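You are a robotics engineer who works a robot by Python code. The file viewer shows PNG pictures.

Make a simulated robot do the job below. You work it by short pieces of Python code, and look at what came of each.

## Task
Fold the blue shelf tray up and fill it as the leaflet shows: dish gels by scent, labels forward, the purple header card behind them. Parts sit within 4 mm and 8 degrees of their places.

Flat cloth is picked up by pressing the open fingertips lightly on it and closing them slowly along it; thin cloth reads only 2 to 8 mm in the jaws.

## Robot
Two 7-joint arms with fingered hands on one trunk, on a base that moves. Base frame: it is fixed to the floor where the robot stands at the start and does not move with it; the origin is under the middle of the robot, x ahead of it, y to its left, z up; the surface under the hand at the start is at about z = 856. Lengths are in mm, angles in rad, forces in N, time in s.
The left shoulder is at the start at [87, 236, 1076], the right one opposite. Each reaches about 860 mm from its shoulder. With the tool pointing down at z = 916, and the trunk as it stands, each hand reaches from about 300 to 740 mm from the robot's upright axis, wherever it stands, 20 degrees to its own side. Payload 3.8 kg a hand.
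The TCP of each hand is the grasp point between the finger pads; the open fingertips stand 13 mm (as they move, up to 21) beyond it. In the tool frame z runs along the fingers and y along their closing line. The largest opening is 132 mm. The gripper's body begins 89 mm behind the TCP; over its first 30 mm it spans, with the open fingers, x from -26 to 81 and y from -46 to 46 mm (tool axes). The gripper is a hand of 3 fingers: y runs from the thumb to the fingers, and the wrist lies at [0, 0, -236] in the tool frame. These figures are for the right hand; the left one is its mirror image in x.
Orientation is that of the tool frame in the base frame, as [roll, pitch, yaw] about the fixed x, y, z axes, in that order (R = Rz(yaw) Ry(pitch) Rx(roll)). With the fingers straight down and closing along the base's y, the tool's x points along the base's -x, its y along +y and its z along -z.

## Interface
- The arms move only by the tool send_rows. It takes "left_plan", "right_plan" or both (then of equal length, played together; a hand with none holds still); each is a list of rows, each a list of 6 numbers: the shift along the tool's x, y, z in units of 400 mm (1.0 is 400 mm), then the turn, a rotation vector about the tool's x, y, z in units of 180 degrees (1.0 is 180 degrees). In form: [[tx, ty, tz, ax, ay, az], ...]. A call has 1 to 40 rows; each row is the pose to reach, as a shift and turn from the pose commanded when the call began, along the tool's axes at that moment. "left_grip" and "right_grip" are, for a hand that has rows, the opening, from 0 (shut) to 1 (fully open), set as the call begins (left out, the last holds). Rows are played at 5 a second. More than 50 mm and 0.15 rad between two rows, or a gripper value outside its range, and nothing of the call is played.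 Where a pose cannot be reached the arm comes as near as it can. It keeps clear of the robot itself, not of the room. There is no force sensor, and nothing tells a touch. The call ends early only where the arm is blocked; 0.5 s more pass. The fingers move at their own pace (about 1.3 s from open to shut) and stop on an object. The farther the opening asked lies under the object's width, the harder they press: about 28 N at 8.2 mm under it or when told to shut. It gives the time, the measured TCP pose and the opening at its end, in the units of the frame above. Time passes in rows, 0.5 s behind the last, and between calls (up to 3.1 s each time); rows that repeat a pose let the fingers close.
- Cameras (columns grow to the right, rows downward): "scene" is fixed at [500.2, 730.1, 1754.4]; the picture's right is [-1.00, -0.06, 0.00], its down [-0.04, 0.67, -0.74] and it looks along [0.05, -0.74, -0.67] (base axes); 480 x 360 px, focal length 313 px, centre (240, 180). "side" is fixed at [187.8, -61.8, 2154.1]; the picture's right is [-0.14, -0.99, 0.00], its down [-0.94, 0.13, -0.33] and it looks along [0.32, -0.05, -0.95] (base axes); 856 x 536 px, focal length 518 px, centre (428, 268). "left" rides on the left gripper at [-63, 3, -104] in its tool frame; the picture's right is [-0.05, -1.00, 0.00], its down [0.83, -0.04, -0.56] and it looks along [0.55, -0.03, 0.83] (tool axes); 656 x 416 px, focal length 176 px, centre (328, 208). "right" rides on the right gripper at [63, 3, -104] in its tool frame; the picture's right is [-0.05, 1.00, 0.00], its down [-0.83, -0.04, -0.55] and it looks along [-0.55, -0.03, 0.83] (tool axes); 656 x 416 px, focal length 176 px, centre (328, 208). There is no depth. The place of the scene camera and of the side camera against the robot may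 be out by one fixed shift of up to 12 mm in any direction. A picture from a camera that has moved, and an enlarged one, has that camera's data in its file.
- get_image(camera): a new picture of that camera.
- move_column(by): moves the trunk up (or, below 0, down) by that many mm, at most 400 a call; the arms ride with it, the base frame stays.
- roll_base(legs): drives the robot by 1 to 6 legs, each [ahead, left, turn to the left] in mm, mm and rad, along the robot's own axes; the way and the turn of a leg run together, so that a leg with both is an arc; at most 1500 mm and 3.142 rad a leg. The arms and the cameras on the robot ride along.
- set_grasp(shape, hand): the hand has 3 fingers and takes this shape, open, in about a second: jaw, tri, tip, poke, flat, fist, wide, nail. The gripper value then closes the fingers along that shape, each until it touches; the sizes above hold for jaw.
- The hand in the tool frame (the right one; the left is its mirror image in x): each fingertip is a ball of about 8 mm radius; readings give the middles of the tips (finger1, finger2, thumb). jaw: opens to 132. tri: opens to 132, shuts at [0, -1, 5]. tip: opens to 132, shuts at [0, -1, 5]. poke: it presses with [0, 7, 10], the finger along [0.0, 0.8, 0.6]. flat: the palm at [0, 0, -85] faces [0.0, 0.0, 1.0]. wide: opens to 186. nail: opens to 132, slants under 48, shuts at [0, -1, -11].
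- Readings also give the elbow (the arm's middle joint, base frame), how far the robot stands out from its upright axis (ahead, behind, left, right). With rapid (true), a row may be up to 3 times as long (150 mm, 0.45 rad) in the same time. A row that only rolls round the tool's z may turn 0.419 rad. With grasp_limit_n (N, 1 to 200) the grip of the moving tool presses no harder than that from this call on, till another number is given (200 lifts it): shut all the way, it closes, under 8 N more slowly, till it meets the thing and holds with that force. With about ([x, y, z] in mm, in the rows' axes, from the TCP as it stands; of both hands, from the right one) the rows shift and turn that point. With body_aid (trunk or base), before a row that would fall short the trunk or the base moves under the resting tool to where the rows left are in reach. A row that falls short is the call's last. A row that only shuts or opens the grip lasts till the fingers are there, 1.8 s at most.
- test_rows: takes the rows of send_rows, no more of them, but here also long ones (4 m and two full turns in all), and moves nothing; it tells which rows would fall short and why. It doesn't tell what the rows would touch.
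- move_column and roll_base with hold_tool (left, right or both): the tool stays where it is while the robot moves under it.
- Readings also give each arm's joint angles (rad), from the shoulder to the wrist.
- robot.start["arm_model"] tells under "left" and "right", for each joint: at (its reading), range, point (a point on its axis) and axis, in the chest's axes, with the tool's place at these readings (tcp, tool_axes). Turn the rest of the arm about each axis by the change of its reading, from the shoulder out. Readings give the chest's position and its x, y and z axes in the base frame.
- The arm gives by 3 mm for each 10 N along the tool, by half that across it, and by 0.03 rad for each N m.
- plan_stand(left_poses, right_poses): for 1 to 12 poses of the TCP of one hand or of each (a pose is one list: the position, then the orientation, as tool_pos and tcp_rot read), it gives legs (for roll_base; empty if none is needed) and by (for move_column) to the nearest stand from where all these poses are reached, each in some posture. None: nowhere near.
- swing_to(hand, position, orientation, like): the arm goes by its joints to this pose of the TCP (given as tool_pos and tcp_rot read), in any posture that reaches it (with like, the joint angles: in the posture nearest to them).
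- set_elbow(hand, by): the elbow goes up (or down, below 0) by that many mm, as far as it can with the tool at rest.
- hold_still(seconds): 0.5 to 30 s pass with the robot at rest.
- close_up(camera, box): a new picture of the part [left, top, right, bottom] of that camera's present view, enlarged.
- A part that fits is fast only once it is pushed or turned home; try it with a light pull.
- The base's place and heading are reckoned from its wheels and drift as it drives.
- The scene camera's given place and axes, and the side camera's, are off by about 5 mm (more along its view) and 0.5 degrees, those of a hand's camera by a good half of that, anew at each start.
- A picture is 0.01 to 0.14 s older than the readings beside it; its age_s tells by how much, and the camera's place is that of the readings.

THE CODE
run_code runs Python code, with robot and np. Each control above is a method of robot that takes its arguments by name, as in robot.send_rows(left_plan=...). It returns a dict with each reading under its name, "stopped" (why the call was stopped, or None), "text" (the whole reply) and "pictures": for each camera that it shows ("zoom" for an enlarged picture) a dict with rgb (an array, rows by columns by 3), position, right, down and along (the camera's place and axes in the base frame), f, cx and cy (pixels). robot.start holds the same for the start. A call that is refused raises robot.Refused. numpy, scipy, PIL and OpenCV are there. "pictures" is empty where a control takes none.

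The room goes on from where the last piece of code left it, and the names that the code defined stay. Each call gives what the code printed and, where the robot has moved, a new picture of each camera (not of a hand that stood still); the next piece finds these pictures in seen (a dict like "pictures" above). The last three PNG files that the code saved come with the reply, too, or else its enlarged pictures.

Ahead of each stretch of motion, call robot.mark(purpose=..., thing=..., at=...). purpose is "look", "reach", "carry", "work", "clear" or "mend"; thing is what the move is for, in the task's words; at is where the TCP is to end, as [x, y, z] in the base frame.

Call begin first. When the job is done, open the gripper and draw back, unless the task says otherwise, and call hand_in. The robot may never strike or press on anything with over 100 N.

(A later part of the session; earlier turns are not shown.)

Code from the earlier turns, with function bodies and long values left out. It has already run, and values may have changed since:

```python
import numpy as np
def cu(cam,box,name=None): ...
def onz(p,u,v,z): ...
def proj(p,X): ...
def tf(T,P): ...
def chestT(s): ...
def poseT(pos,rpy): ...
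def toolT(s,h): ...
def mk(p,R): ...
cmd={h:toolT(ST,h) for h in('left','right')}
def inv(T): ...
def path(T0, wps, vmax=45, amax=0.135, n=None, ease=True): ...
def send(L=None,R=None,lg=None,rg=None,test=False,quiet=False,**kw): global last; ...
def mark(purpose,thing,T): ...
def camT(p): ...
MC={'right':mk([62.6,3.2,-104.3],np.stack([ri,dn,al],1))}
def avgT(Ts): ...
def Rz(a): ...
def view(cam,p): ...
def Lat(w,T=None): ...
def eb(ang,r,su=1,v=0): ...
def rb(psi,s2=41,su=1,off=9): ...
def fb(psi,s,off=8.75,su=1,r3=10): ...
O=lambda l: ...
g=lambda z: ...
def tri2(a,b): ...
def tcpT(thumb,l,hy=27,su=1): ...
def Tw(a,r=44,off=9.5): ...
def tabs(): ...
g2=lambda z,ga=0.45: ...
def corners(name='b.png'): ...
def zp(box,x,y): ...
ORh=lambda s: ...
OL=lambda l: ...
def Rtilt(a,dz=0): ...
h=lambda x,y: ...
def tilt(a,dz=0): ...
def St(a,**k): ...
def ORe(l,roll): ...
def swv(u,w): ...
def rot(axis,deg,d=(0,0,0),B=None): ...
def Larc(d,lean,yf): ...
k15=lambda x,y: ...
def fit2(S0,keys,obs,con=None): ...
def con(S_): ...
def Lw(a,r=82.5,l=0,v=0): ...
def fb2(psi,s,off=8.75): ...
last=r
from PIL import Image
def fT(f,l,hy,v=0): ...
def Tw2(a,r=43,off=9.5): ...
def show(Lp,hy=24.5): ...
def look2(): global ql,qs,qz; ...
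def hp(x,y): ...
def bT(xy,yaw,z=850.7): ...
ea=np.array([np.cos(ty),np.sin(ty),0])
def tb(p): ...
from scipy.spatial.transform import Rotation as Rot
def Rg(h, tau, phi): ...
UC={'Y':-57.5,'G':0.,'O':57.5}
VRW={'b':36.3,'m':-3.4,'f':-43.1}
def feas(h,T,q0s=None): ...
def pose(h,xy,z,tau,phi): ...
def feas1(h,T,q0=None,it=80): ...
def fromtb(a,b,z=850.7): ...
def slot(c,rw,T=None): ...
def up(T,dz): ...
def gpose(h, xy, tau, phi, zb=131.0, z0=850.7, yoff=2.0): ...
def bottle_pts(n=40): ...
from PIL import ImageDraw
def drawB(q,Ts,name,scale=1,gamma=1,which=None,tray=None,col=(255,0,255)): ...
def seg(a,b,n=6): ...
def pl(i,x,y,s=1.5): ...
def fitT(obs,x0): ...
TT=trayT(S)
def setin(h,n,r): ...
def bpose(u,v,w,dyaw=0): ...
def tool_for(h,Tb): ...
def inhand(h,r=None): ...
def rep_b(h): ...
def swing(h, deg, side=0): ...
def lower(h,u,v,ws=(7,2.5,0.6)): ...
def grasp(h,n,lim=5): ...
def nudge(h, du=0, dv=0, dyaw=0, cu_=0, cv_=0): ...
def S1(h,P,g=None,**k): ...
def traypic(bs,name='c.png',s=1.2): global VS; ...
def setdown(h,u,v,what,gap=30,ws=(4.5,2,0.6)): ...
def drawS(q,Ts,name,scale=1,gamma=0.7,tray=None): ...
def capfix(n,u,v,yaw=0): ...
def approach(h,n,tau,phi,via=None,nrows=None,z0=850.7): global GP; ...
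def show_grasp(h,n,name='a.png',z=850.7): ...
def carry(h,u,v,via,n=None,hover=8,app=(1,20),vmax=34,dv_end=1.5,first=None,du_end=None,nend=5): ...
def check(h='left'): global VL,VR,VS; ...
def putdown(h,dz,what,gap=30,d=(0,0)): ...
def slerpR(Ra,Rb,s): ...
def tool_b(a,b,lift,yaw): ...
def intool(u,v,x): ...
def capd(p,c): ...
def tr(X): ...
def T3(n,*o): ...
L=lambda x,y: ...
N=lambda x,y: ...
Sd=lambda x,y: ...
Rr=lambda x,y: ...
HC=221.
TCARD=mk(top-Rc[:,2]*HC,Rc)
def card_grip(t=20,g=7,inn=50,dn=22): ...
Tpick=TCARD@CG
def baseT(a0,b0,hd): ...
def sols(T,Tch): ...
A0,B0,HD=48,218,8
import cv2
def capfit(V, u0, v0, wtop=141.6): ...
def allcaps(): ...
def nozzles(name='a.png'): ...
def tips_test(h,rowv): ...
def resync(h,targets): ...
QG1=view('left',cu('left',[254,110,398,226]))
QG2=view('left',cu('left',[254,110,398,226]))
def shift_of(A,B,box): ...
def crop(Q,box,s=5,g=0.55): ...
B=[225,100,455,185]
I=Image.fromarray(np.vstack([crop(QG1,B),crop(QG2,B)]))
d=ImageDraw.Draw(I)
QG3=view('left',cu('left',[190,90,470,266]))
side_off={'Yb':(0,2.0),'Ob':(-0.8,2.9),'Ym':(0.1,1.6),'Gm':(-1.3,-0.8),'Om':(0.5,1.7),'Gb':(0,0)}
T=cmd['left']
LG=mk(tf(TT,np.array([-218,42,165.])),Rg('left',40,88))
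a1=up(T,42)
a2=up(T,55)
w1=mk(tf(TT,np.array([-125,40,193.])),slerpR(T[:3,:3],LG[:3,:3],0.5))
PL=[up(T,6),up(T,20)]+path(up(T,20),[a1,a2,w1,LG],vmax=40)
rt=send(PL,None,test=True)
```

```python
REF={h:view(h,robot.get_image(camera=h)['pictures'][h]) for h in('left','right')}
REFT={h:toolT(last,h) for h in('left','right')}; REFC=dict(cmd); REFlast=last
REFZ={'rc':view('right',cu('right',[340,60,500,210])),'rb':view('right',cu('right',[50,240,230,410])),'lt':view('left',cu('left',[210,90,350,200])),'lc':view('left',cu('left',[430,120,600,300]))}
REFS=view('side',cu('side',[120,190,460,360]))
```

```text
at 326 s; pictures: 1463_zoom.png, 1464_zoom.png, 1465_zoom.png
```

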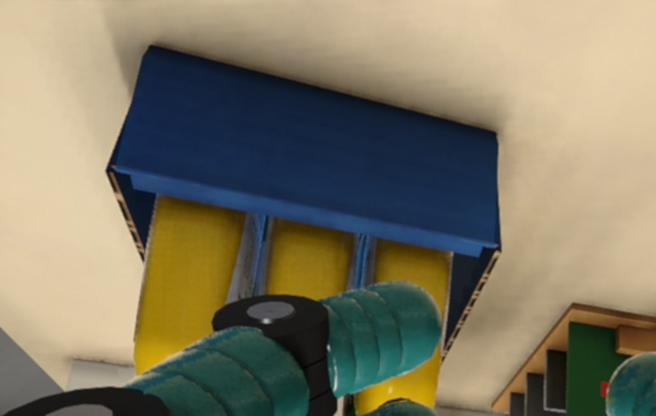

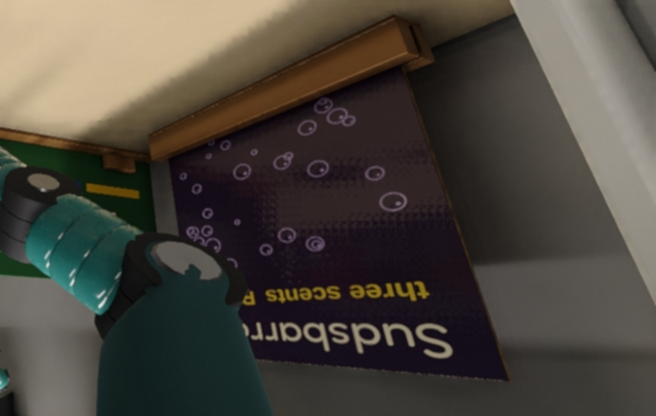

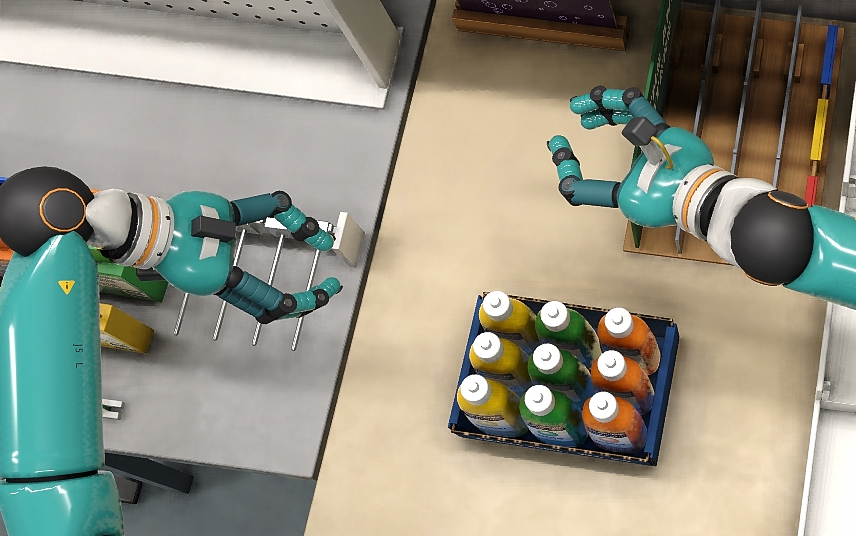

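```python
tgt=fromtb(A0,B0,0)[:2]-np.array([-1.,2.]); th=np.radians(HD)
leg=(Rz(-HD/2)[:2,:2]@tgt)/(np.sin(th/2)/(th/2)); print(leg)
mark('reach','purple header card',Tpick)
r=robot.roll_base(legs=[[float(round(leg[0])),float(round(leg[1])),float(round(th,3))]],hold_tool='both'); last=r
print(r['text'])
for h in('left','right'): print(h,(toolT(r,h)[:3,3]-REFT[h][:3,3]).round(1))
```

```text
[121.28 186.1 ]
time_s: 330.7
left_tool_pos: [614.3, 297.3, 1015.4]
left_tcp_rot: [3.139, -0.693, -1.604]
left_finger_gap: 28.6
left_shape: wide
left_fingertips: [[-11.4, 23.1, 5.8], [12.2, 21.1, 5.1], [-0.9, -24.3, 4.6]]
left_joint angles: [1.857, 1.054, -0.955, 1.618, -1.042, 1.339, 0.841]
left_elbow: [413.3, 643.3, 1112.0]
right_tool_pos: [682.4, 47.7, 1086.0]
right_tcp_rot: [3.082, -1.197, 0.864]
right_finger_gap: 21.1
right_shape: wide
right_fingertips: [[11.9, 17.8, 5.3], [-12.0, 17.9, 5.0], [0.0, -18.3, 4.3]]
right_joint angles: [1.688, 1.946, -1.073, 2.238, 1.644, -0.325, 1.822]
right_elbow: [321.0, -325.0, 1178.6]
trunk travel left (down, up): [-381.0, 101.0]
robot x, y, heading: [107.8, 195.0, 0.142]
stands out: [595.0, 280.0, 477.0, 617.0]
chest position: [149.2, 198.3, 1080.5]
chest axes: [[0.8887, 0.1265, -0.4407], [-0.141, 0.99, -0.0002], [0.4362, 0.0623, 0.8977]]
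left [ 1.6  0.5 -0.2]
right [ 1.5  0.7 -1.3]
at 331 s; pictures: scene, right, side
```

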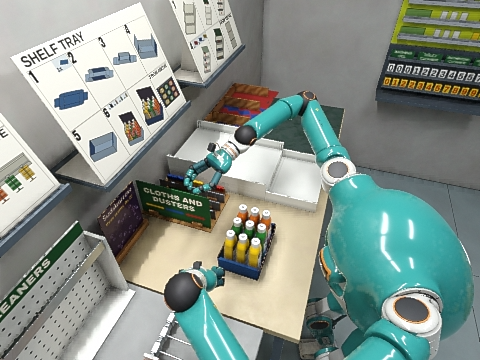

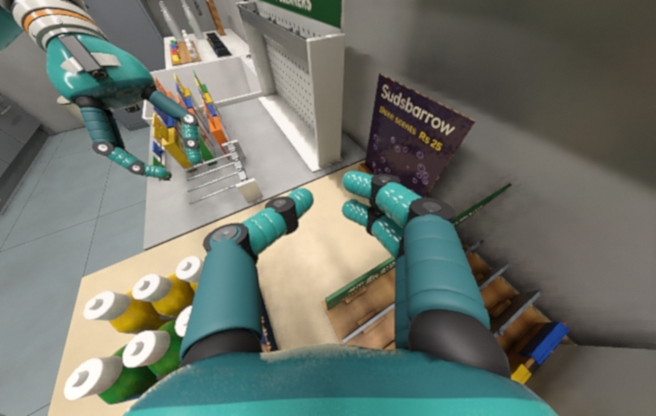

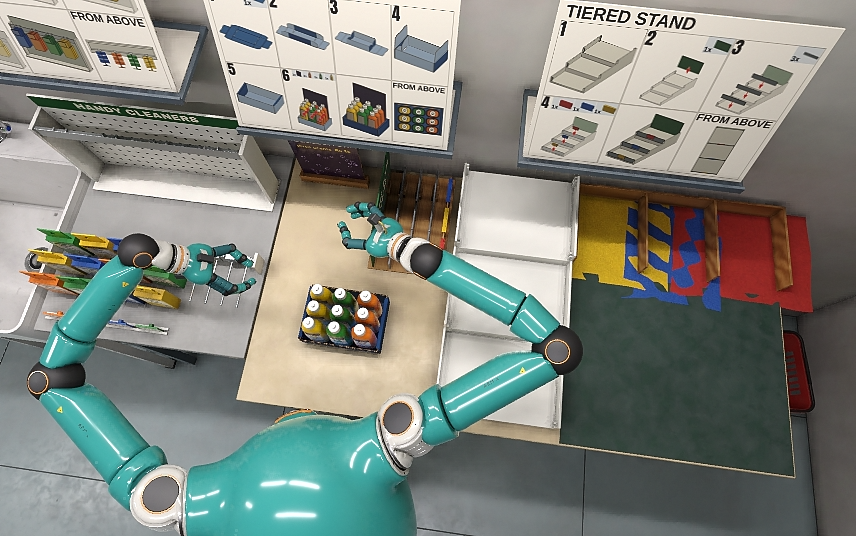

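```python
Tc=chestT(last)
NEWS=view('side',cu('side',[120,190,460,360]))
def gray(Q): return cv2.cvtColor(np.asarray(Q['rgb']).astype(np.uint8),cv2.COLOR_RGB2GRAY).astype('f4')
def mt(A,B,c,hw=14,s=14):
    a=gray(A);b=gray(B);x,y=int(round(c[0])),int(round(c[1]))
    m=cv2.matchTemplate(b[y-hw-s:y+hw+s,x-hw-s:x+hw+s],a[y-hw:y+hw,x-hw:x+hw],cv2.TM_CCOEFF_NORMED)
    m=cv2.resize(m,None,fx=9,fy=9,interpolation=cv2.INTER_CUBIC); k=np.unravel_index(m.argmax(),m.shape); return ((np.array(k[::-1])-4)/9-s),m.max()
for h in('left','right'):
    for p in last[h+'_fingertips']+[[0,0,-110]]:
        p=np.array(p,float); X0=tf(REFT[h],p); X1=tf(toolT(last,h),p)
        c=proj(REFS,X0); dd,sc=mt(REFS,NEWS,c)
        Xo=onz(NEWS,*(c+dd),X1[2]); print(h,p,'seen-read',(Xo-X1)[:2].round(1),round(float(sc),2))
for h in('left','right'):
    Tm=toolT(last,h)
    cmd[h]=resync(h,[Tm,up(Tm,100),mk(Tm[:3,3]+np.array([100,0,0.]),Tm[:3,:3]),mk(Tm[:3,3]+np.array([0,100,0.]),Tm[:3,:3]),mk(Tm[:3,3]+np.array([0,-150,0.]),Tm[:3,:3]),up(Tm,-120)])
    print(h,(cmd[h][:3,3]-REFC[h][:3,3]).round(1),np.degrees(Rot.from_matrix(cmd[h][:3,:3]@REFC[h][:3,:3].T).as_rotvec()).round(2))
QT=view('right',cu('right',[340,60,500,210]))
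def card_lines(T,w=86):
    return [[tf(T,np.array(p,float)) for p in [(-w,y,0),(w,y,0),(w,y,HC),(-w,y,HC),(-w,y,0)]] for y in(-1.3,1.3)]
def drawC(q,T,name,scale=1,gamma=0.65,tray=None,bs=()):
    drawB(q,list(bs),name,scale,gamma,which=(8,9),tray=tray); im=Image.open(name); d=ImageDraw.Draw(im)
    for k,Pl in enumerate(card_lines(T)):
        pts=[a+(b-a)*t for a,b in zip(Pl[:-1],Pl[1:]) for t in np.linspace(0,1,8)]
        if min((x-q['position'])@np.array(q['along']) for x in pts)>5: d.line([tuple(proj(q,x)*scale) for x in pts],fill=(0,255,0) if k==0 else (0,160,255),width=1)
    im.save(name)
drawC(QT,TCARD,'a.png',1.6); drawC(REFZ['rc'],TCARD,'b.png',1.6)
drawC(view('left',cu('left',[210,90,350,200])),TCARD,'c.png',1.6,tray=TT)
```

```text
left [-11.4  23.1   5.8] seen-read [ 0.4 -1.4] 0.93
left [12.2 21.1  5.1] seen-read [ 0.3 -1.4] 0.97
left [ -0.9 -24.3   4.6] seen-read [ 0.3 -1.1] 0.79
left [   0.    0. -110.] seen-read [ 0.5 -1.6] 0.98
right [11.9 17.8  5.3] seen-read [ 1.3 -0.8] 0.9
right [-12.   17.9   5. ] seen-read [ 1.3 -0.9] 0.94
right [  0.  -18.3   4.3] seen-read [ 1.6 -0.8] 0.96
right [   0.    0. -110.] seen-read [ 1.2 -0.6] 0.99
6 offset [ 0.66  0.17 -0.51] [ 0.32  0.04 -0.01] rms 0.51
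left [1.8 0.9 0.5] [ 0.25 -0.13  0.21]
6 offset [ 0.15  0.04 -0.7 ] [-0.1   0.07  0.07] rms 0.4
right [1.9 0.1 1.4] [0.08 0.13 0.42]
at 331 s; pictures: scene, side, a.png, b.png, c.png
```

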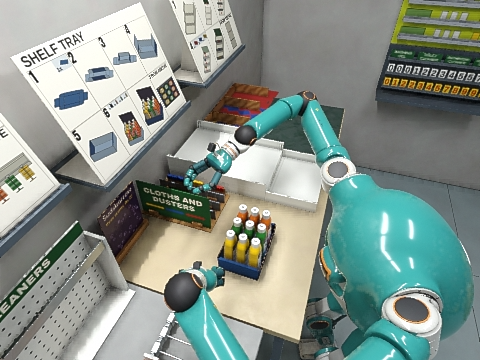

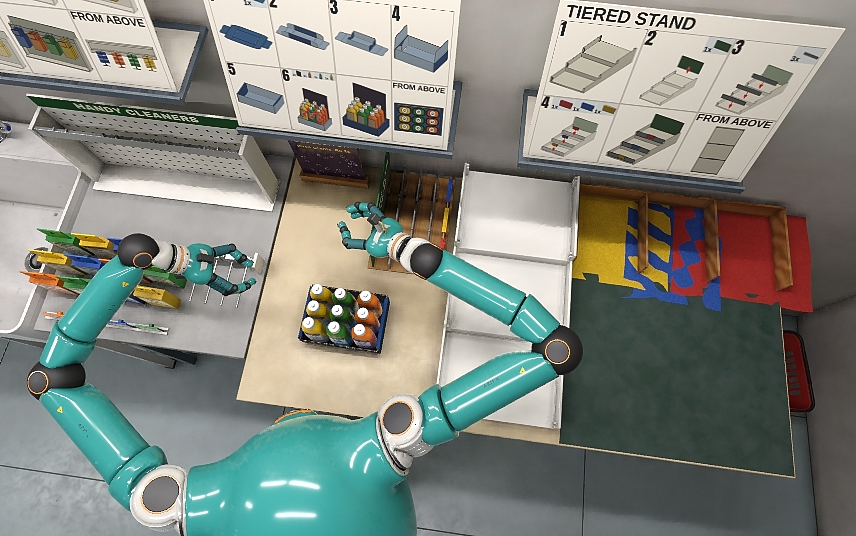

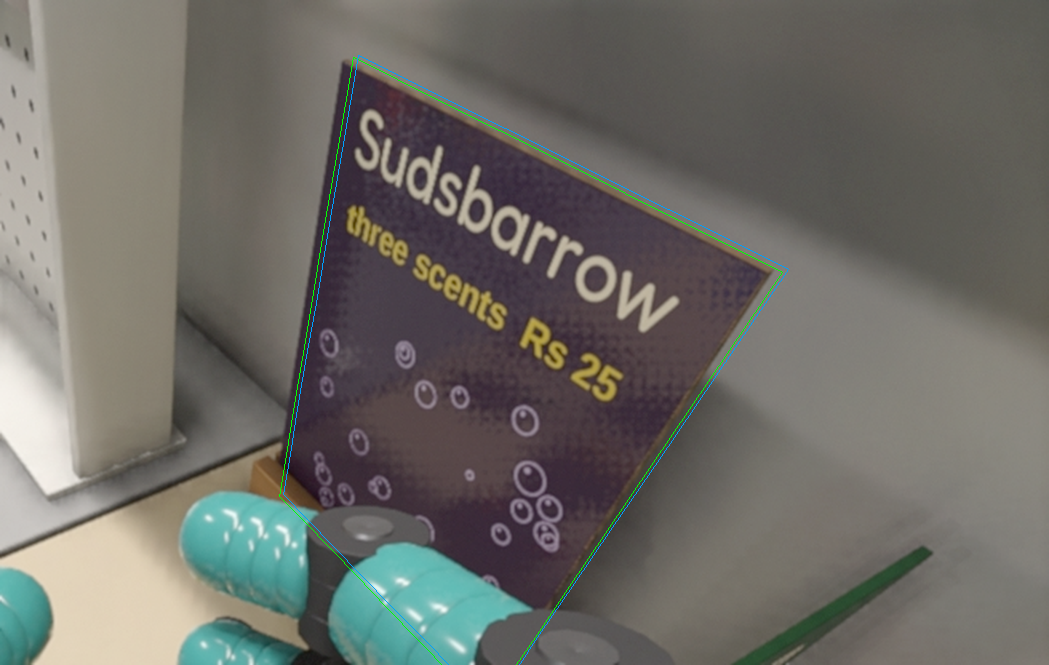

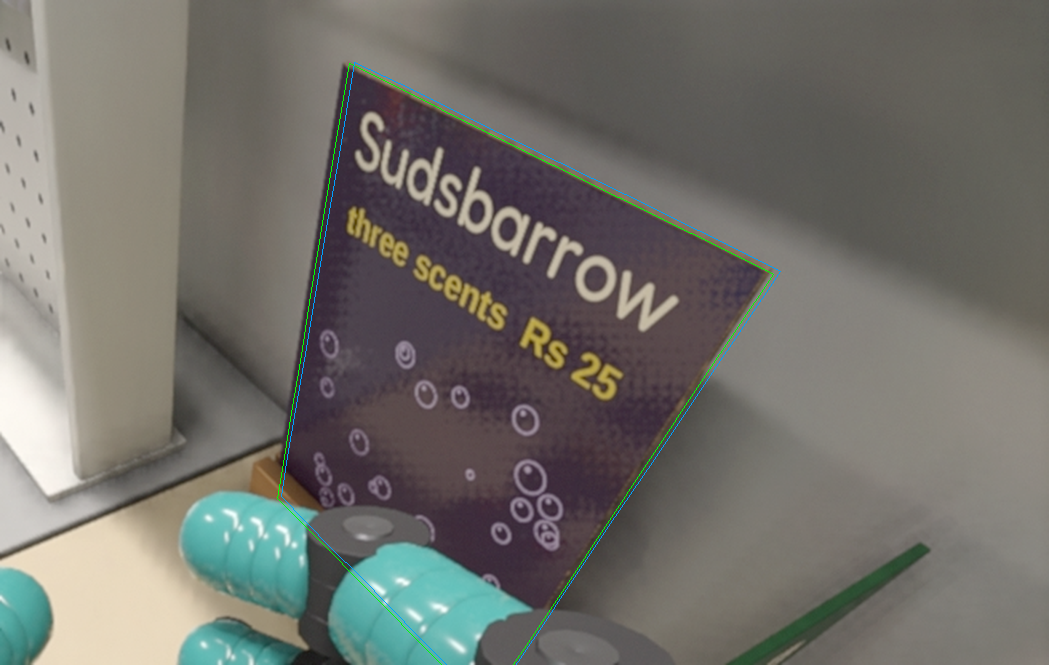

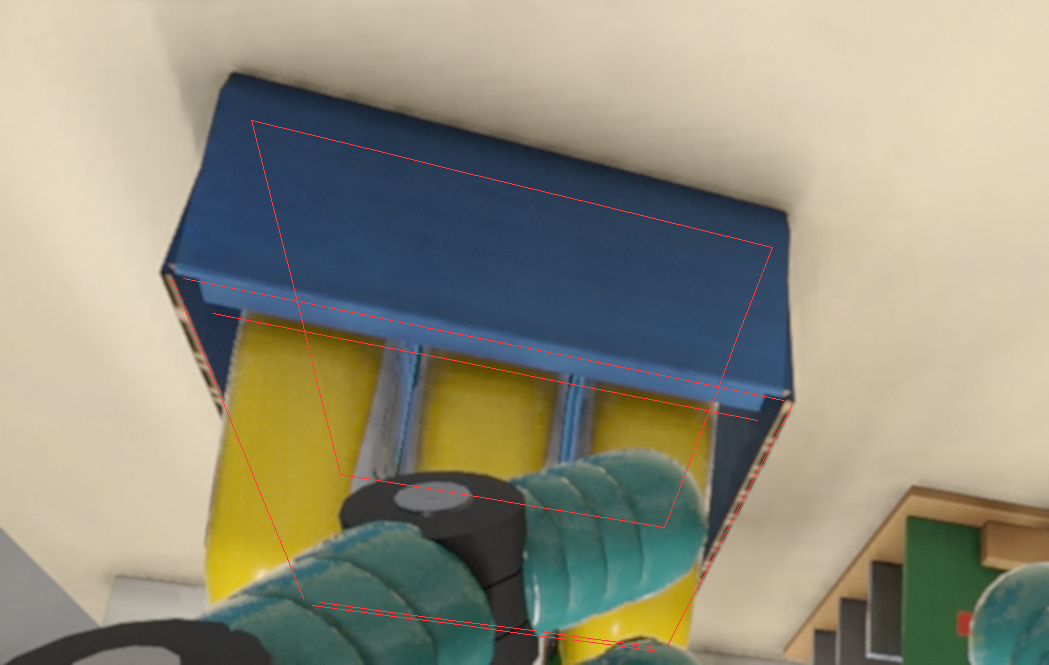

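```python
c0=np.array([682,48,0.]); Rw=Rz(0.2); WC=mk(c0-Rw@c0+np.array([1.3,-0.8,0]),Rw)
def toolT(s,h): return WC@poseT(s[h+'_tool_pos'],s[h+'_tcp_rot'])
def toolest(h,r,p): return avgT([toolT(r,h),WC@camT(p)@inv(MC[h])])
def chestT(s):
    T=np.eye(4);T[:3,:3]=np.array(s['chest axes']).T;T[:3,3]=s['chest position'];return WC@T
for h in cmd: cmd[h]=WC@cmd[h]
Tc=chestT(last)
TCARD=TCARD.copy(); TCARD[:3,3]-=ea*0.7
CG=card_grip(t=20,g=7,inn=50,dn=22); Tpick=TCARD@CG
# slide in along the card's plane from its right edge
ucard=TCARD[:3,0]
PRE=Tpick.copy(); PRE[:3,3]+=ucard*72+np.array([0,0,14.])
w1=mk(fromtb(770,212,1076),slerpR(cmd['right'][:3,:3],PRE[:3,:3],0.75))
PR=path(cmd['right'],[w1,PRE],vmax=36)
qq=np.array(last['right_joint angles'])
for T in PR+[Tpick,up(Tpick,36)]:
    f=feas1('right',T,q0=qq); qq=f[0] if f else qq
    print(tb(T[:3,3]),'wrist',tb(tf(T,np.array([0,0,-236.]))),'knuckle',tb(tf(T,np.array([12,55,-44.]))),'under',tb(tf(T,np.array([-55,0,-110.]))),None if f is None else (f[0].round(2),round(f[1],2)))
send(None,PR+path(PRE,[Tpick])+[up(Tpick,36)],test=True);
```

```text
[ 662.6  227.1 1085.1] wrist [ 567.6   28.5 1170.2] knuckle [ 696.3  170.8 1113.4] under [ 610.9  116.1 1073.5] (array([ 1.69,  1.93, -1.11,  2.14,  2.  , -0.32,  1.42]), np.float64(0.37))
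[ 697.9  215.3 1082.5] wrist [ 617.4    9.9 1166.4] knuckle [ 735.5  161.4 1110.6] under [ 654.5  100.9 1070.2] (array([ 0.82,  1.65, -0.08,  1.9 ,  2.05, -0.61,  1.19]), np.float64(0.61))
[ 732.7  209.3 1079.6] wrist [ 667.2   -1.8 1162.2] knuckle [ 774.1  158.2 1107.5] under [ 697.8   92.1 1066.6] (array([ 0.96,  1.28,  0.09,  1.7 ,  1.84, -1.03,  1.11]), np.float64(0.82))
[ 766.3  211.2 1076.4] wrist [ 716.2   -4.5 1157.9] knuckle [ 811.3  163.1 1104.2] under [ 740.    91.8 1062.8] (array([ 1.12,  1.13,  0.09,  1.47,  1.8 , -1.23,  0.94]), np.float64(0.78))
[ 799.4  219.2 1072.8] wrist [ 758.2    1.3 1153.7] knuckle [ 846.2  173.  1100.6] under [ 778.1   98.9 1058.8] (array([ 1.26,  1.07,  0.03,  1.24,  1.8 , -1.31,  0.79]), np.float64(0.7))
[ 833.6  228.3 1068.8] wrist [ 800.7    8.8 1149. ] knuckle [ 882.2  183.8 1096.5] under [ 817.   107.3 1054.5] (array([ 1.44,  1.02, -0.06,  0.95,  1.81, -1.38,  0.61]), np.float64(0.63))
[ 849.3  232.8 1066.9] wrist [ 820.1   12.6 1146.9] knuckle [ 898.6  189.1 1094.6] under [ 834.8  111.5 1052.5] (array([ 1.54,  1.  , -0.11,  0.78,  1.81, -1.41,  0.51]), np.float64(0.6))
[ 849.3  304.8 1052.9] wrist [ 820.1   84.6 1132.9] knuckle [ 898.6  261.1 1080.6] under [ 834.8  183.5 1038.5] (array([ 1.58,  0.87, -0.13,  0.78,  1.72, -1.32,  0.54]), np.float64(0.69))
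[ 849.3  304.8 1088.9] wrist [ 820.1   84.6 1168.9] knuckle [ 898.6  261.1 1116.6] under [ 834.8  183.5 1074.5] (array([ 1.67,  0.89, -0.15,  0.74,  1.71, -1.35,  0.57]), np.float64(0.66))
every row is in reach
right fingertips at the last pose, as now bent (base frame): [[919.0, 57.0, 1099.0], [917.0, 49.0, 1076.0], [884.0, 67.0, 1087.0]]
at 331 s; pictures: scene, side
```

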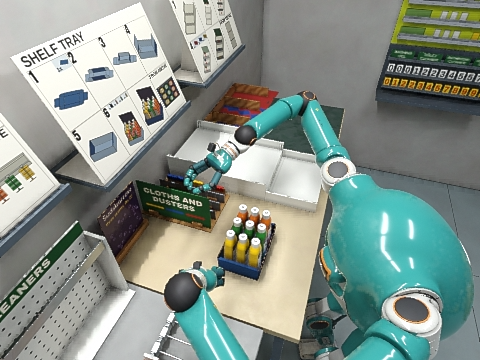

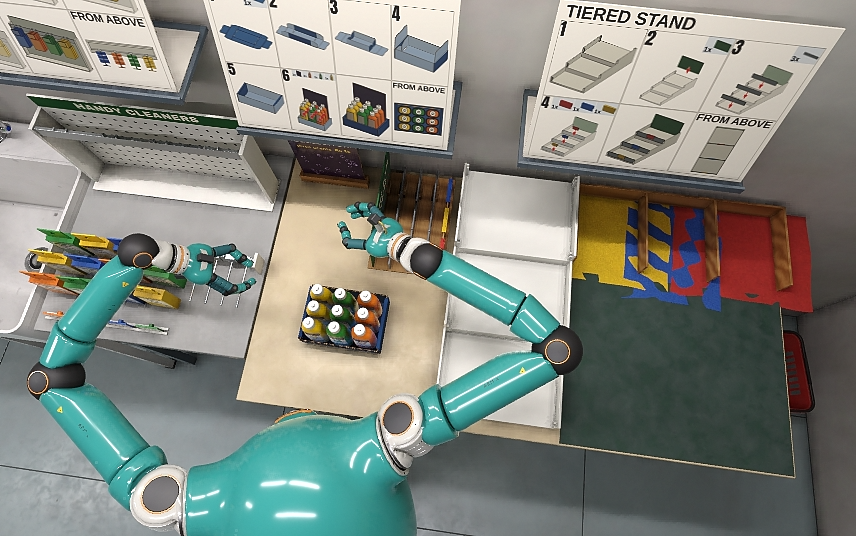

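```python
QL=view('left',cu('left',[265,250,455,370])); im=np.asarray(QL['rgb']).astype(float); I=Image.fromarray((255*(im/255)**0.55).astype(np.uint8)).resize((1312,832),Image.LANCZOS)
d=ImageDraw.Draw(I); Tt=toolT(last,'right')
for x in (-60,-40,-26,0,26,60,81):
    d.line([tuple(proj(QL,tf(Tt,np.array([x,0,z],float)))*2) for z in(-236,-180,-120,-89,0)],fill=(255,0,255) if x else (255,255,0))
for z in (-236,-180,-120,-89):
    d.line([tuple(proj(QL,tf(Tt,np.array([x,0,z],float)))*2) for x in(-60,81)],fill=(0,255,255))
for b in (78,-170,-478,385):
    d.line([tuple(proj(QL,fromtb(*p))*2) for p in[(912,b,1170),(783,b,1239),(912,b,1239),(912,b,1170)]],fill=(0,255,0))
I.save('a.png')
QN=view('scene',cu('scene',[170,120,270,195])); im=np.asarray(QN['rgb']).astype(float); I=Image.fromarray((255*(im/255)**0.7).astype(np.uint8)).resize((960,720),Image.LANCZOS); I.save('b.png')
```

```text
at 331 s; pictures: a.png, b.png
```

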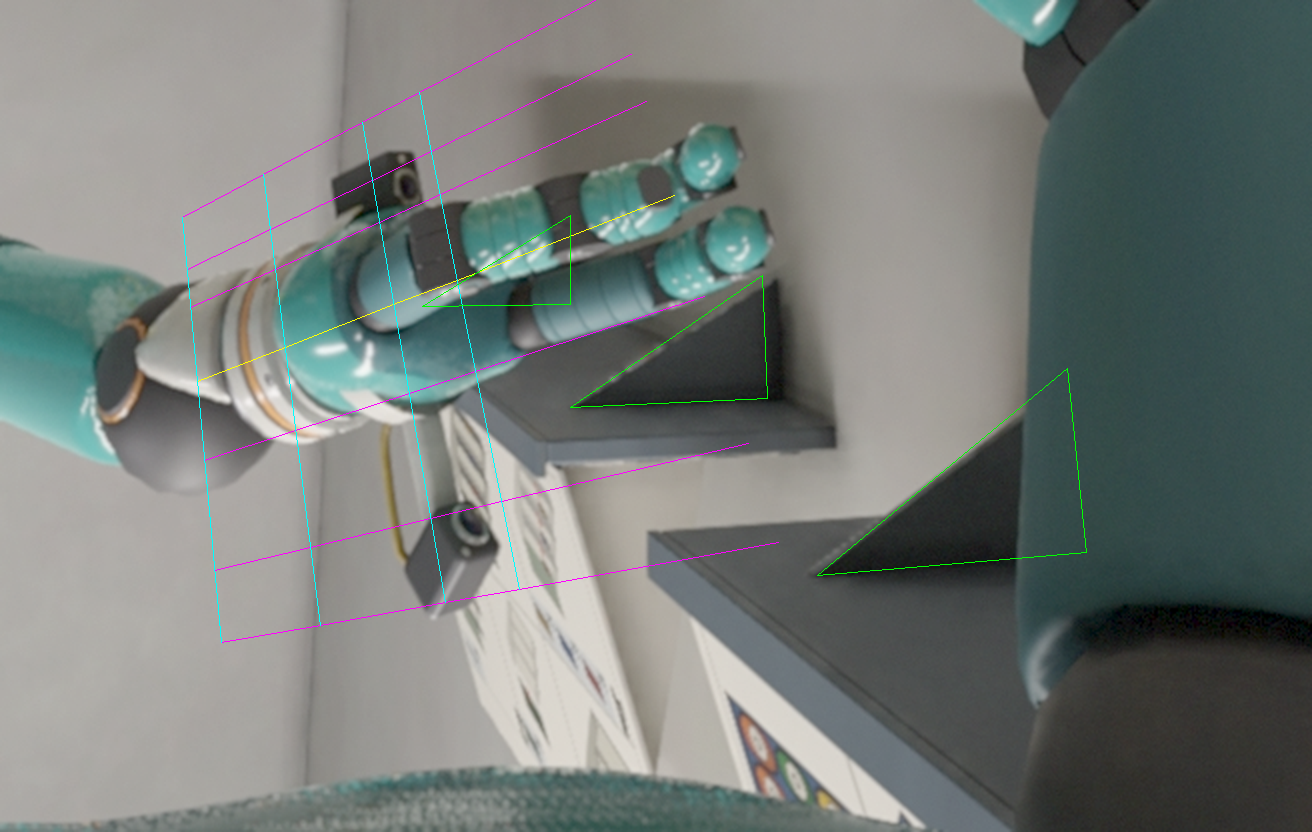

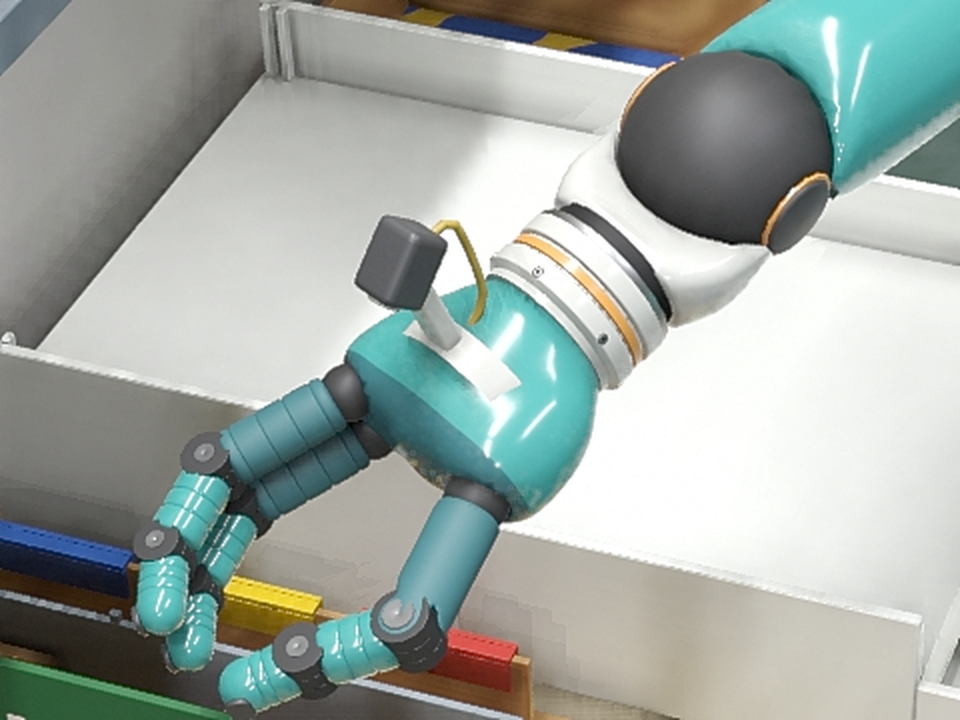

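```python
CG=card_grip(t=13,g=7,inn=50,dn=20); Tpick=TCARD@CG
PRE=Tpick.copy(); PRE[:3,3]+=ucard*74+np.array([0,0,8.])
w1=mk(fromtb(770,212,1072),slerpR(cmd['right'][:3,:3],PRE[:3,:3],0.75))
PR=path(cmd['right'],[w1,PRE],vmax=34)
rt=send(None,PR+path(PRE,[Tpick])+[up(Tpick,36)],test=True)
if 'every row is in reach' in rt['text']:
    mark('reach','purple header card',Tpick)
    r=send(None,PR); print('elbow',tb(r['right_elbow']))
    QT=view('right',cu('right',[228,60,448,270])); drawC(QT,TCARD,'a.png',1.6)
    drawC(view('left',cu('left',[400,200,620,340])),TCARD,'b.png',1.6)
    drawC(view('scene',cu('scene',[80,150,200,240])),TCARD,'c.png',2)
```

```text
every row is in reach
right fingertips at the last pose, as now bent (base frame): [[919.0, 56.0, 1101.0], [917.0, 50.0, 1078.0], [884.0, 67.0, 1089.0]]
right tray pos [  3.  388.6 215.1] meas-cmd [0.2 0.2 3.4] rot err [ 0.3 -0.2  0. ] gap 21.1 tips [[11.9, 17.8, 5.3], [-12.0, 17.9, 5.0], [0.0, -18.3, 4.3]] q [ 1.57  1.19 -0.69  0.8   2.51 -1.17  0.29]
t 332.8 stopped None chest [148.8, 198.0, 1080.3]
elbow [ 534.   -70.1 1067.2]
at 333 s; pictures: scene, right, side, a.png, b.png, c.png
```

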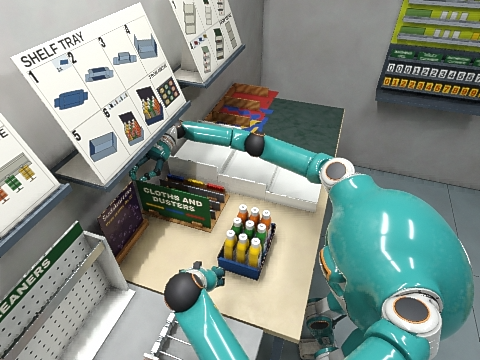

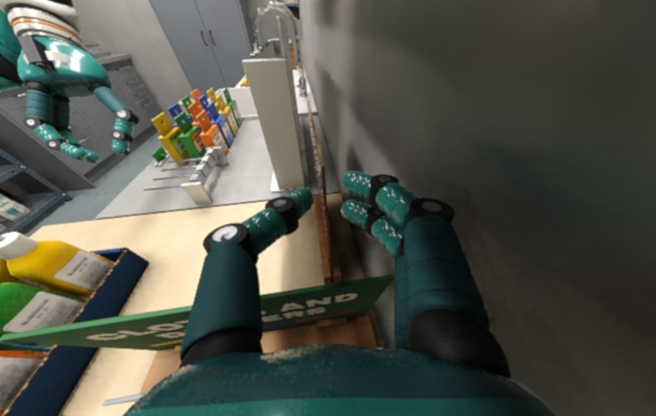

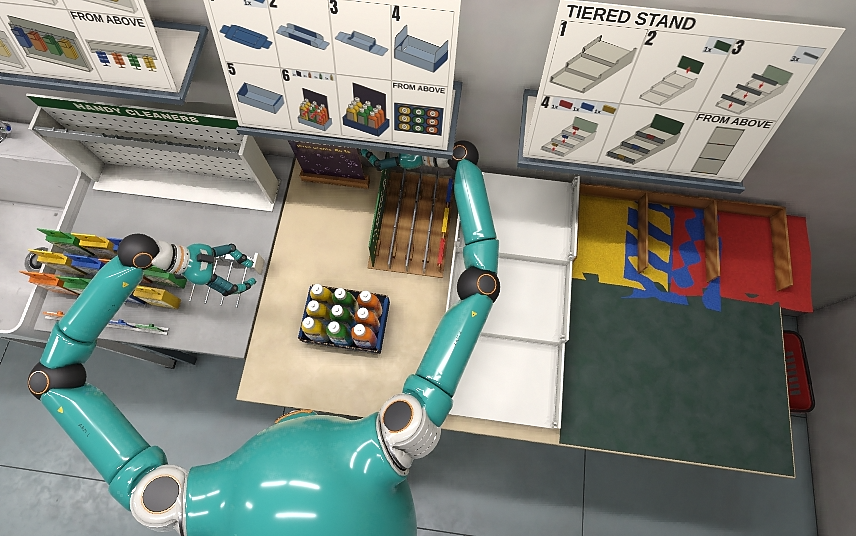

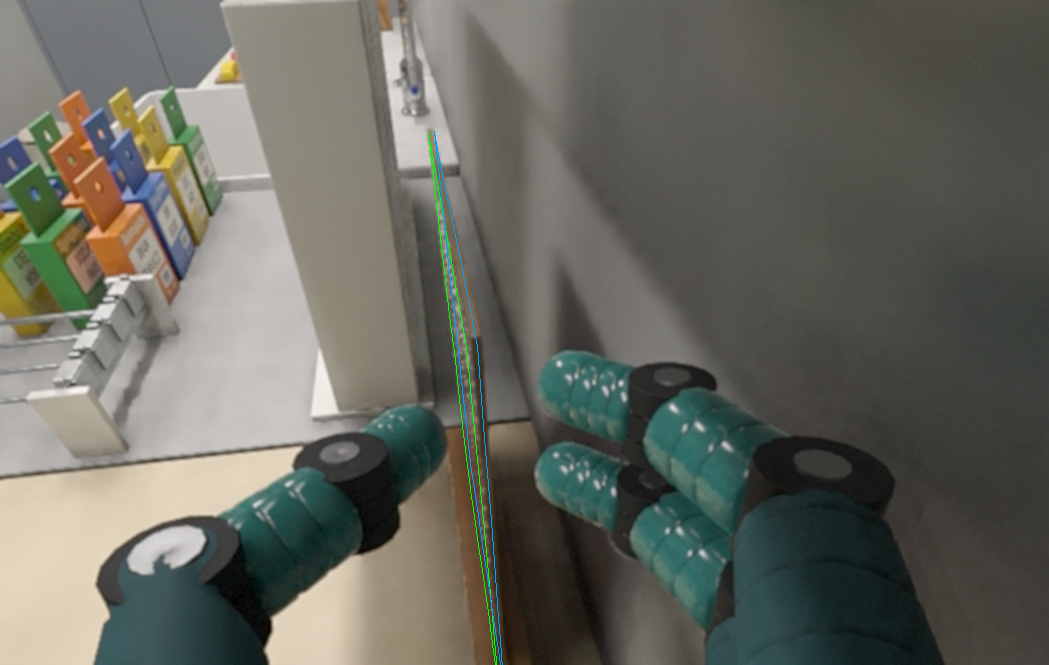

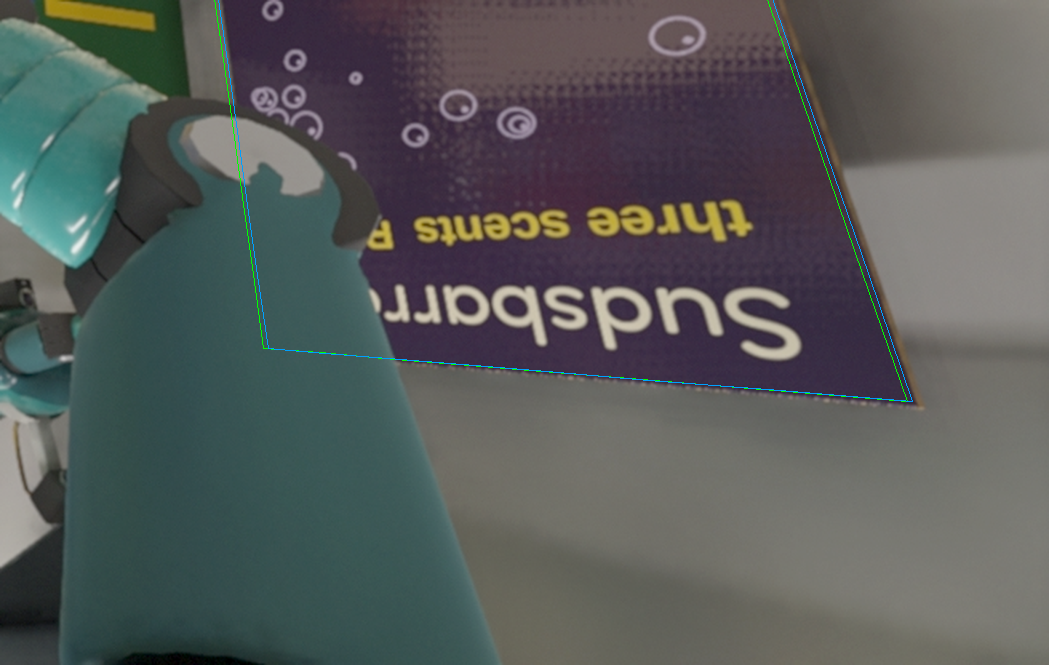

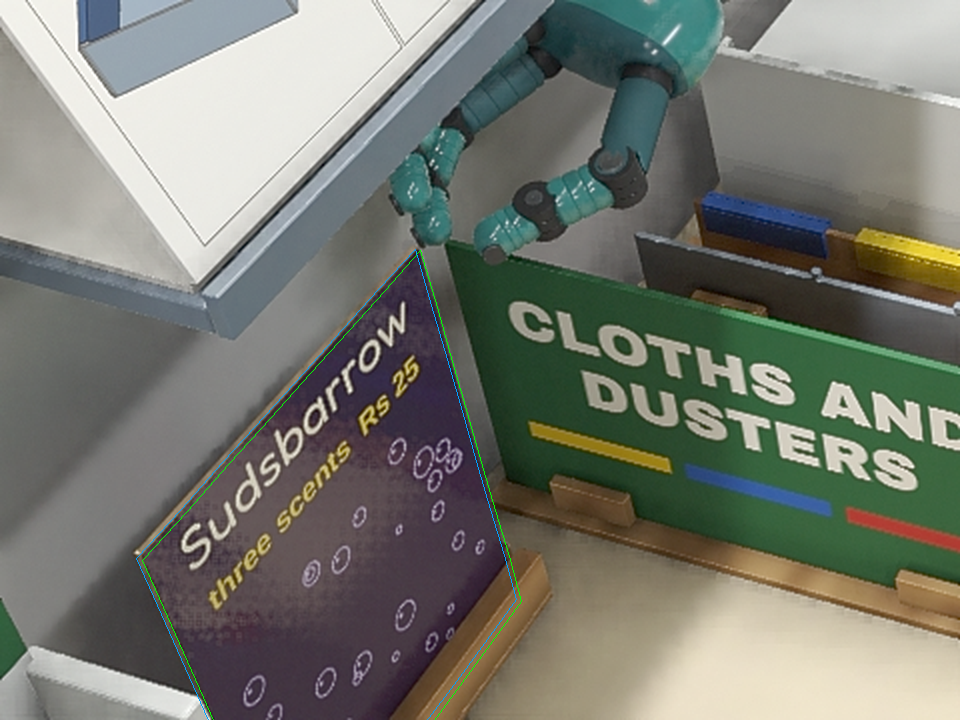

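```python
G=up(Tpick,-1.8); G[:3,3]+=ea*0.4
P=path(cmd['right'],[G],vmax=26)
r=send(None,P); print('elbow',tb(r['right_elbow']))
Tm=toolT(r,'right'); print('tips in card frame',[tf(inv(TCARD),tf(Tm,np.array(p))).round(1) for p in r['right_fingertips']])
QT=view('right',cu('right',[228,60,448,270])); drawC(QT,TCARD,'a.png',1.6)
drawC(view('scene',cu('scene',[80,150,200,240])),TCARD,'c.png',2)
```

```text
right tray pos [-72.3 386.7 203.2] meas-cmd [-1.1 -1.3  1.3] rot err [-0.   0.2 -0.1] gap 21.1 tips [[11.9, 17.8, 5.3], [-12.0, 17.9, 5.0], [0.0, -18.3, 4.3]] q [ 1.6   1.06 -0.66  0.81  2.38 -1.06  0.35]
t 334.1 stopped None chest [148.9, 198.0, 1080.0]
elbow [ 540.4  -32.5 1052.7]
tips in card frame [array([ 34. ,  17.7, 212. ]), array([ 39.5,  17.1, 188.8]), array([ 33.1, -18.6, 200.7])]
at 334 s; pictures: scene, right, side, a.png, c.png
```

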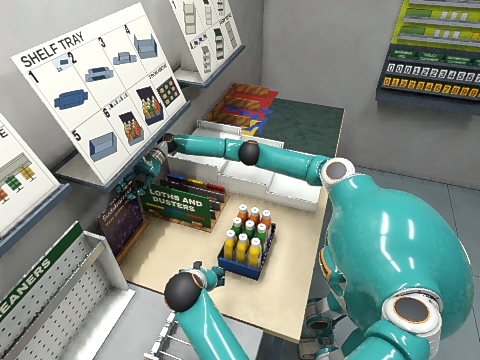

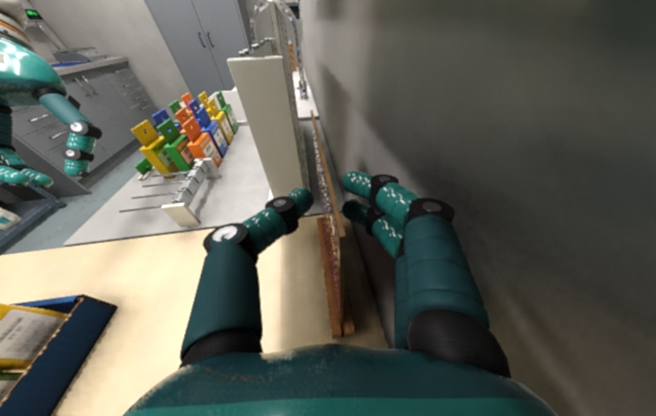

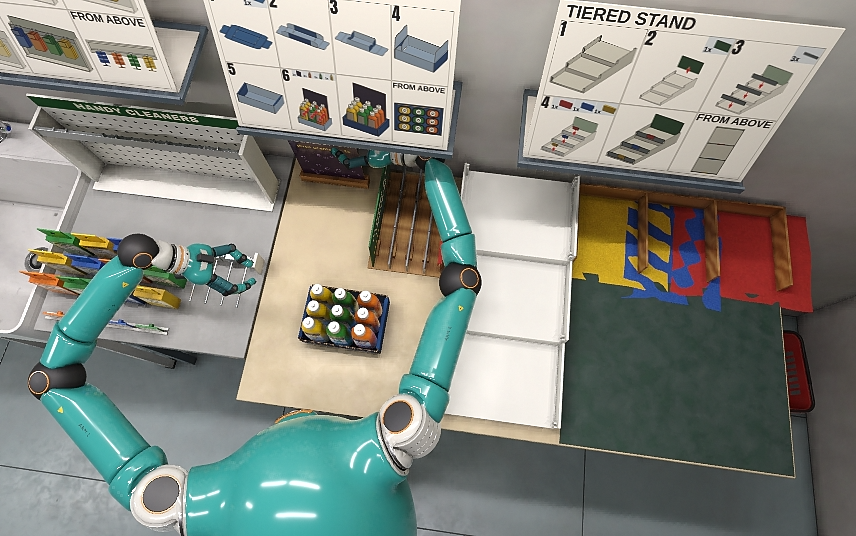

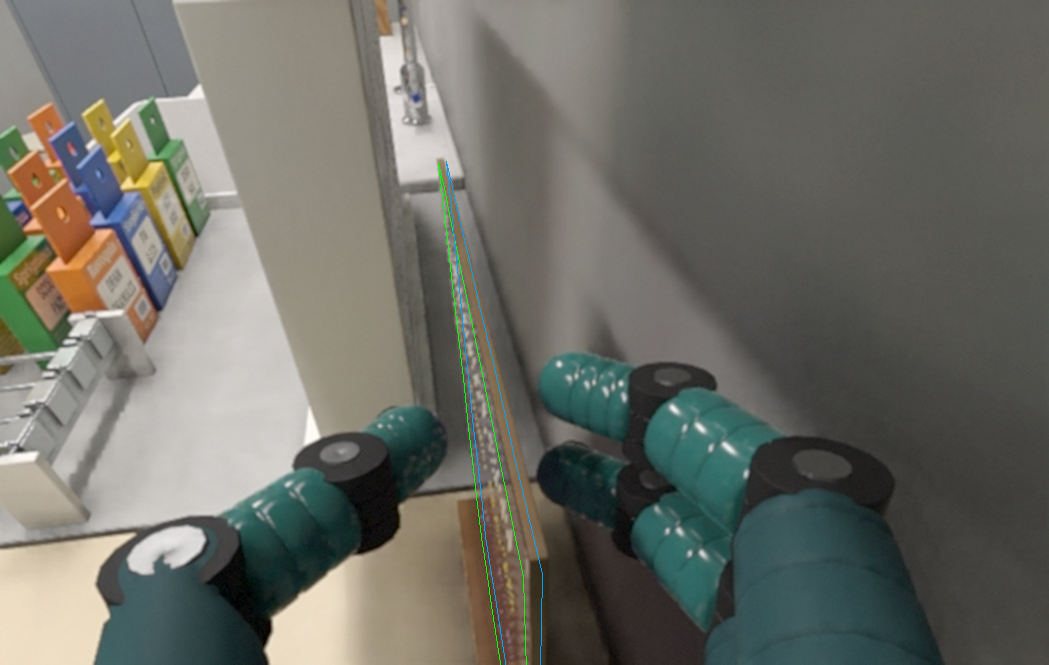

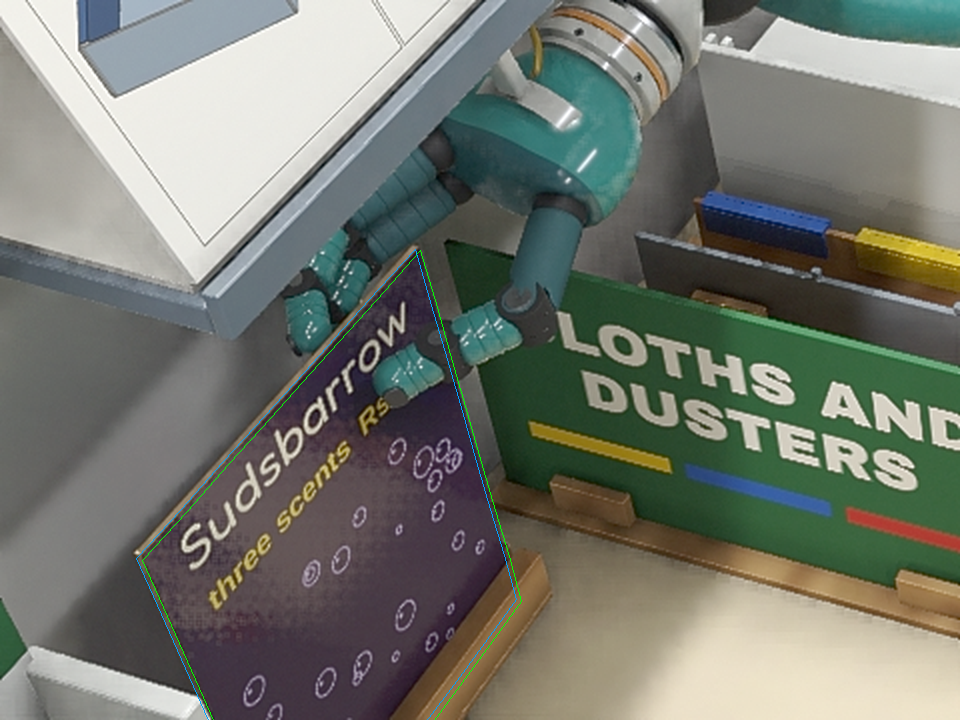

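```python
G2=cmd['right'].copy(); G2[:3,3]+=ea*2.0
r=send(None,[G2]*5,rg=0,grasp_limit_n=10)
Tm=toolT(r,'right'); print('tips in card frame',[tf(inv(TCARD),tf(Tm,np.array(p))).round(1) for p in r['right_fingertips']])
QT=view('right',cu('right',[228,60,448,270])); drawC(QT,TCARD,'a.png',1.6)
INC=inv(cmd['right'])@TCARD
def tool_c(T): return T@inv(INC)
def cpose(u,v,w,lean=0,yaw=0): return TT@mk(np.array([u,v,2.6+w]),Rz(yaw)@Rot.from_euler('x',lean,degrees=True).as_matrix())
def ctab(a,b,z,yaw=0): return mk(fromtb(a,b,z),Rz(yaw)@TCARD[:3,:3])
T0=cmd['right']; zc=TCARD[:3,2]
def along(T,s): T=T.copy(); T[:3,3]+=zc*s; return T
PR=[along(T0,8),along(T0,22),along(T0,38)]+path(along(T0,38),[tool_c(ctab(835,345,897)),tool_c(ctab(690,331,925,-1)),tool_c(ctab(598,303,935,-2)),tool_c(cpose(-14,97,80,1,-3)),tool_c(cpose(0,86,76,1,-3))],vmax=32)
for T in PR: print(tb((T@INC)[:3,3]),'wrist',tb(tf(T,np.array([0,0,-236.]))))
send(None,PR+[tool_c(cpose(0,66,62,1,-3)),tool_c(cpose(0,61,30,1,-3)),tool_c(cpose(0,60,0,1,-3))],test=True);
```

```text
right tray pos [-70.9 389.4 202.2] meas-cmd [ 0.3 -0.6  0.3] rot err [-0.   0.1  0.1] gap 0.5 tips [[12.3, 6.0, 4.3], [-12.3, 6.8, 5.1], [-0.1, -9.3, 4.2]] q [ 1.61  1.05 -0.66  0.79  2.38 -1.07  0.34]
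t 335.5 stopped None chest [149.0, 198.1, 1080.0]
tips in card frame [array([ 34.7,   8.5, 211.6]), array([ 39.5,   8.7, 187.4]), array([ 35.8,  -7. , 199.5])]
[854.6 345.2 860.4] wrist [ 822.    76.4 1112.9]
[854.2 345.2 874.4] wrist [ 821.6   76.4 1126.9]
[853.8 345.2 890.4] wrist [ 821.2   76.4 1142.9]
[837.3 345.1 896.3] wrist [ 804.7   76.3 1148.8]
[806.7 344.  904.1] wrist [ 773.2   75.2 1156.6]
[775.4 342.9 910.9] wrist [ 740.9   74.3 1163.4]
[744.  340.8 916.7] wrist [ 708.5   72.3 1169.2]
[713.  336.5 921.7] wrist [ 676.5   68.1 1174.2]
[682.8 328.9 926. ] wrist [ 645.2   60.7 1178.5]
[651.8 319.6 930.4] wrist [ 612.7   51.7 1182.9]
[621.2 310.3 933.9] wrist [ 580.5   42.5 1186.4]
[593.4 301.  935. ] wrist [ 551.    33.5 1187.5]
[573.5 276.4 934.5] wrist [ 528.6    9.5 1187.1]
[555.7 247.7 932.9] wrist [ 508.5  -18.7 1185.7]
[546.9 236.8 929.3] wrist [ 499.7  -29.6 1182.1]
every row is in reach
right fingertips at the last pose, as now bent (base frame): [[559.0, 50.0, 1064.0], [558.0, 45.0, 1041.0], [544.0, 53.0, 1052.0]]
at 335 s; pictures: scene, right, side, a.png
```

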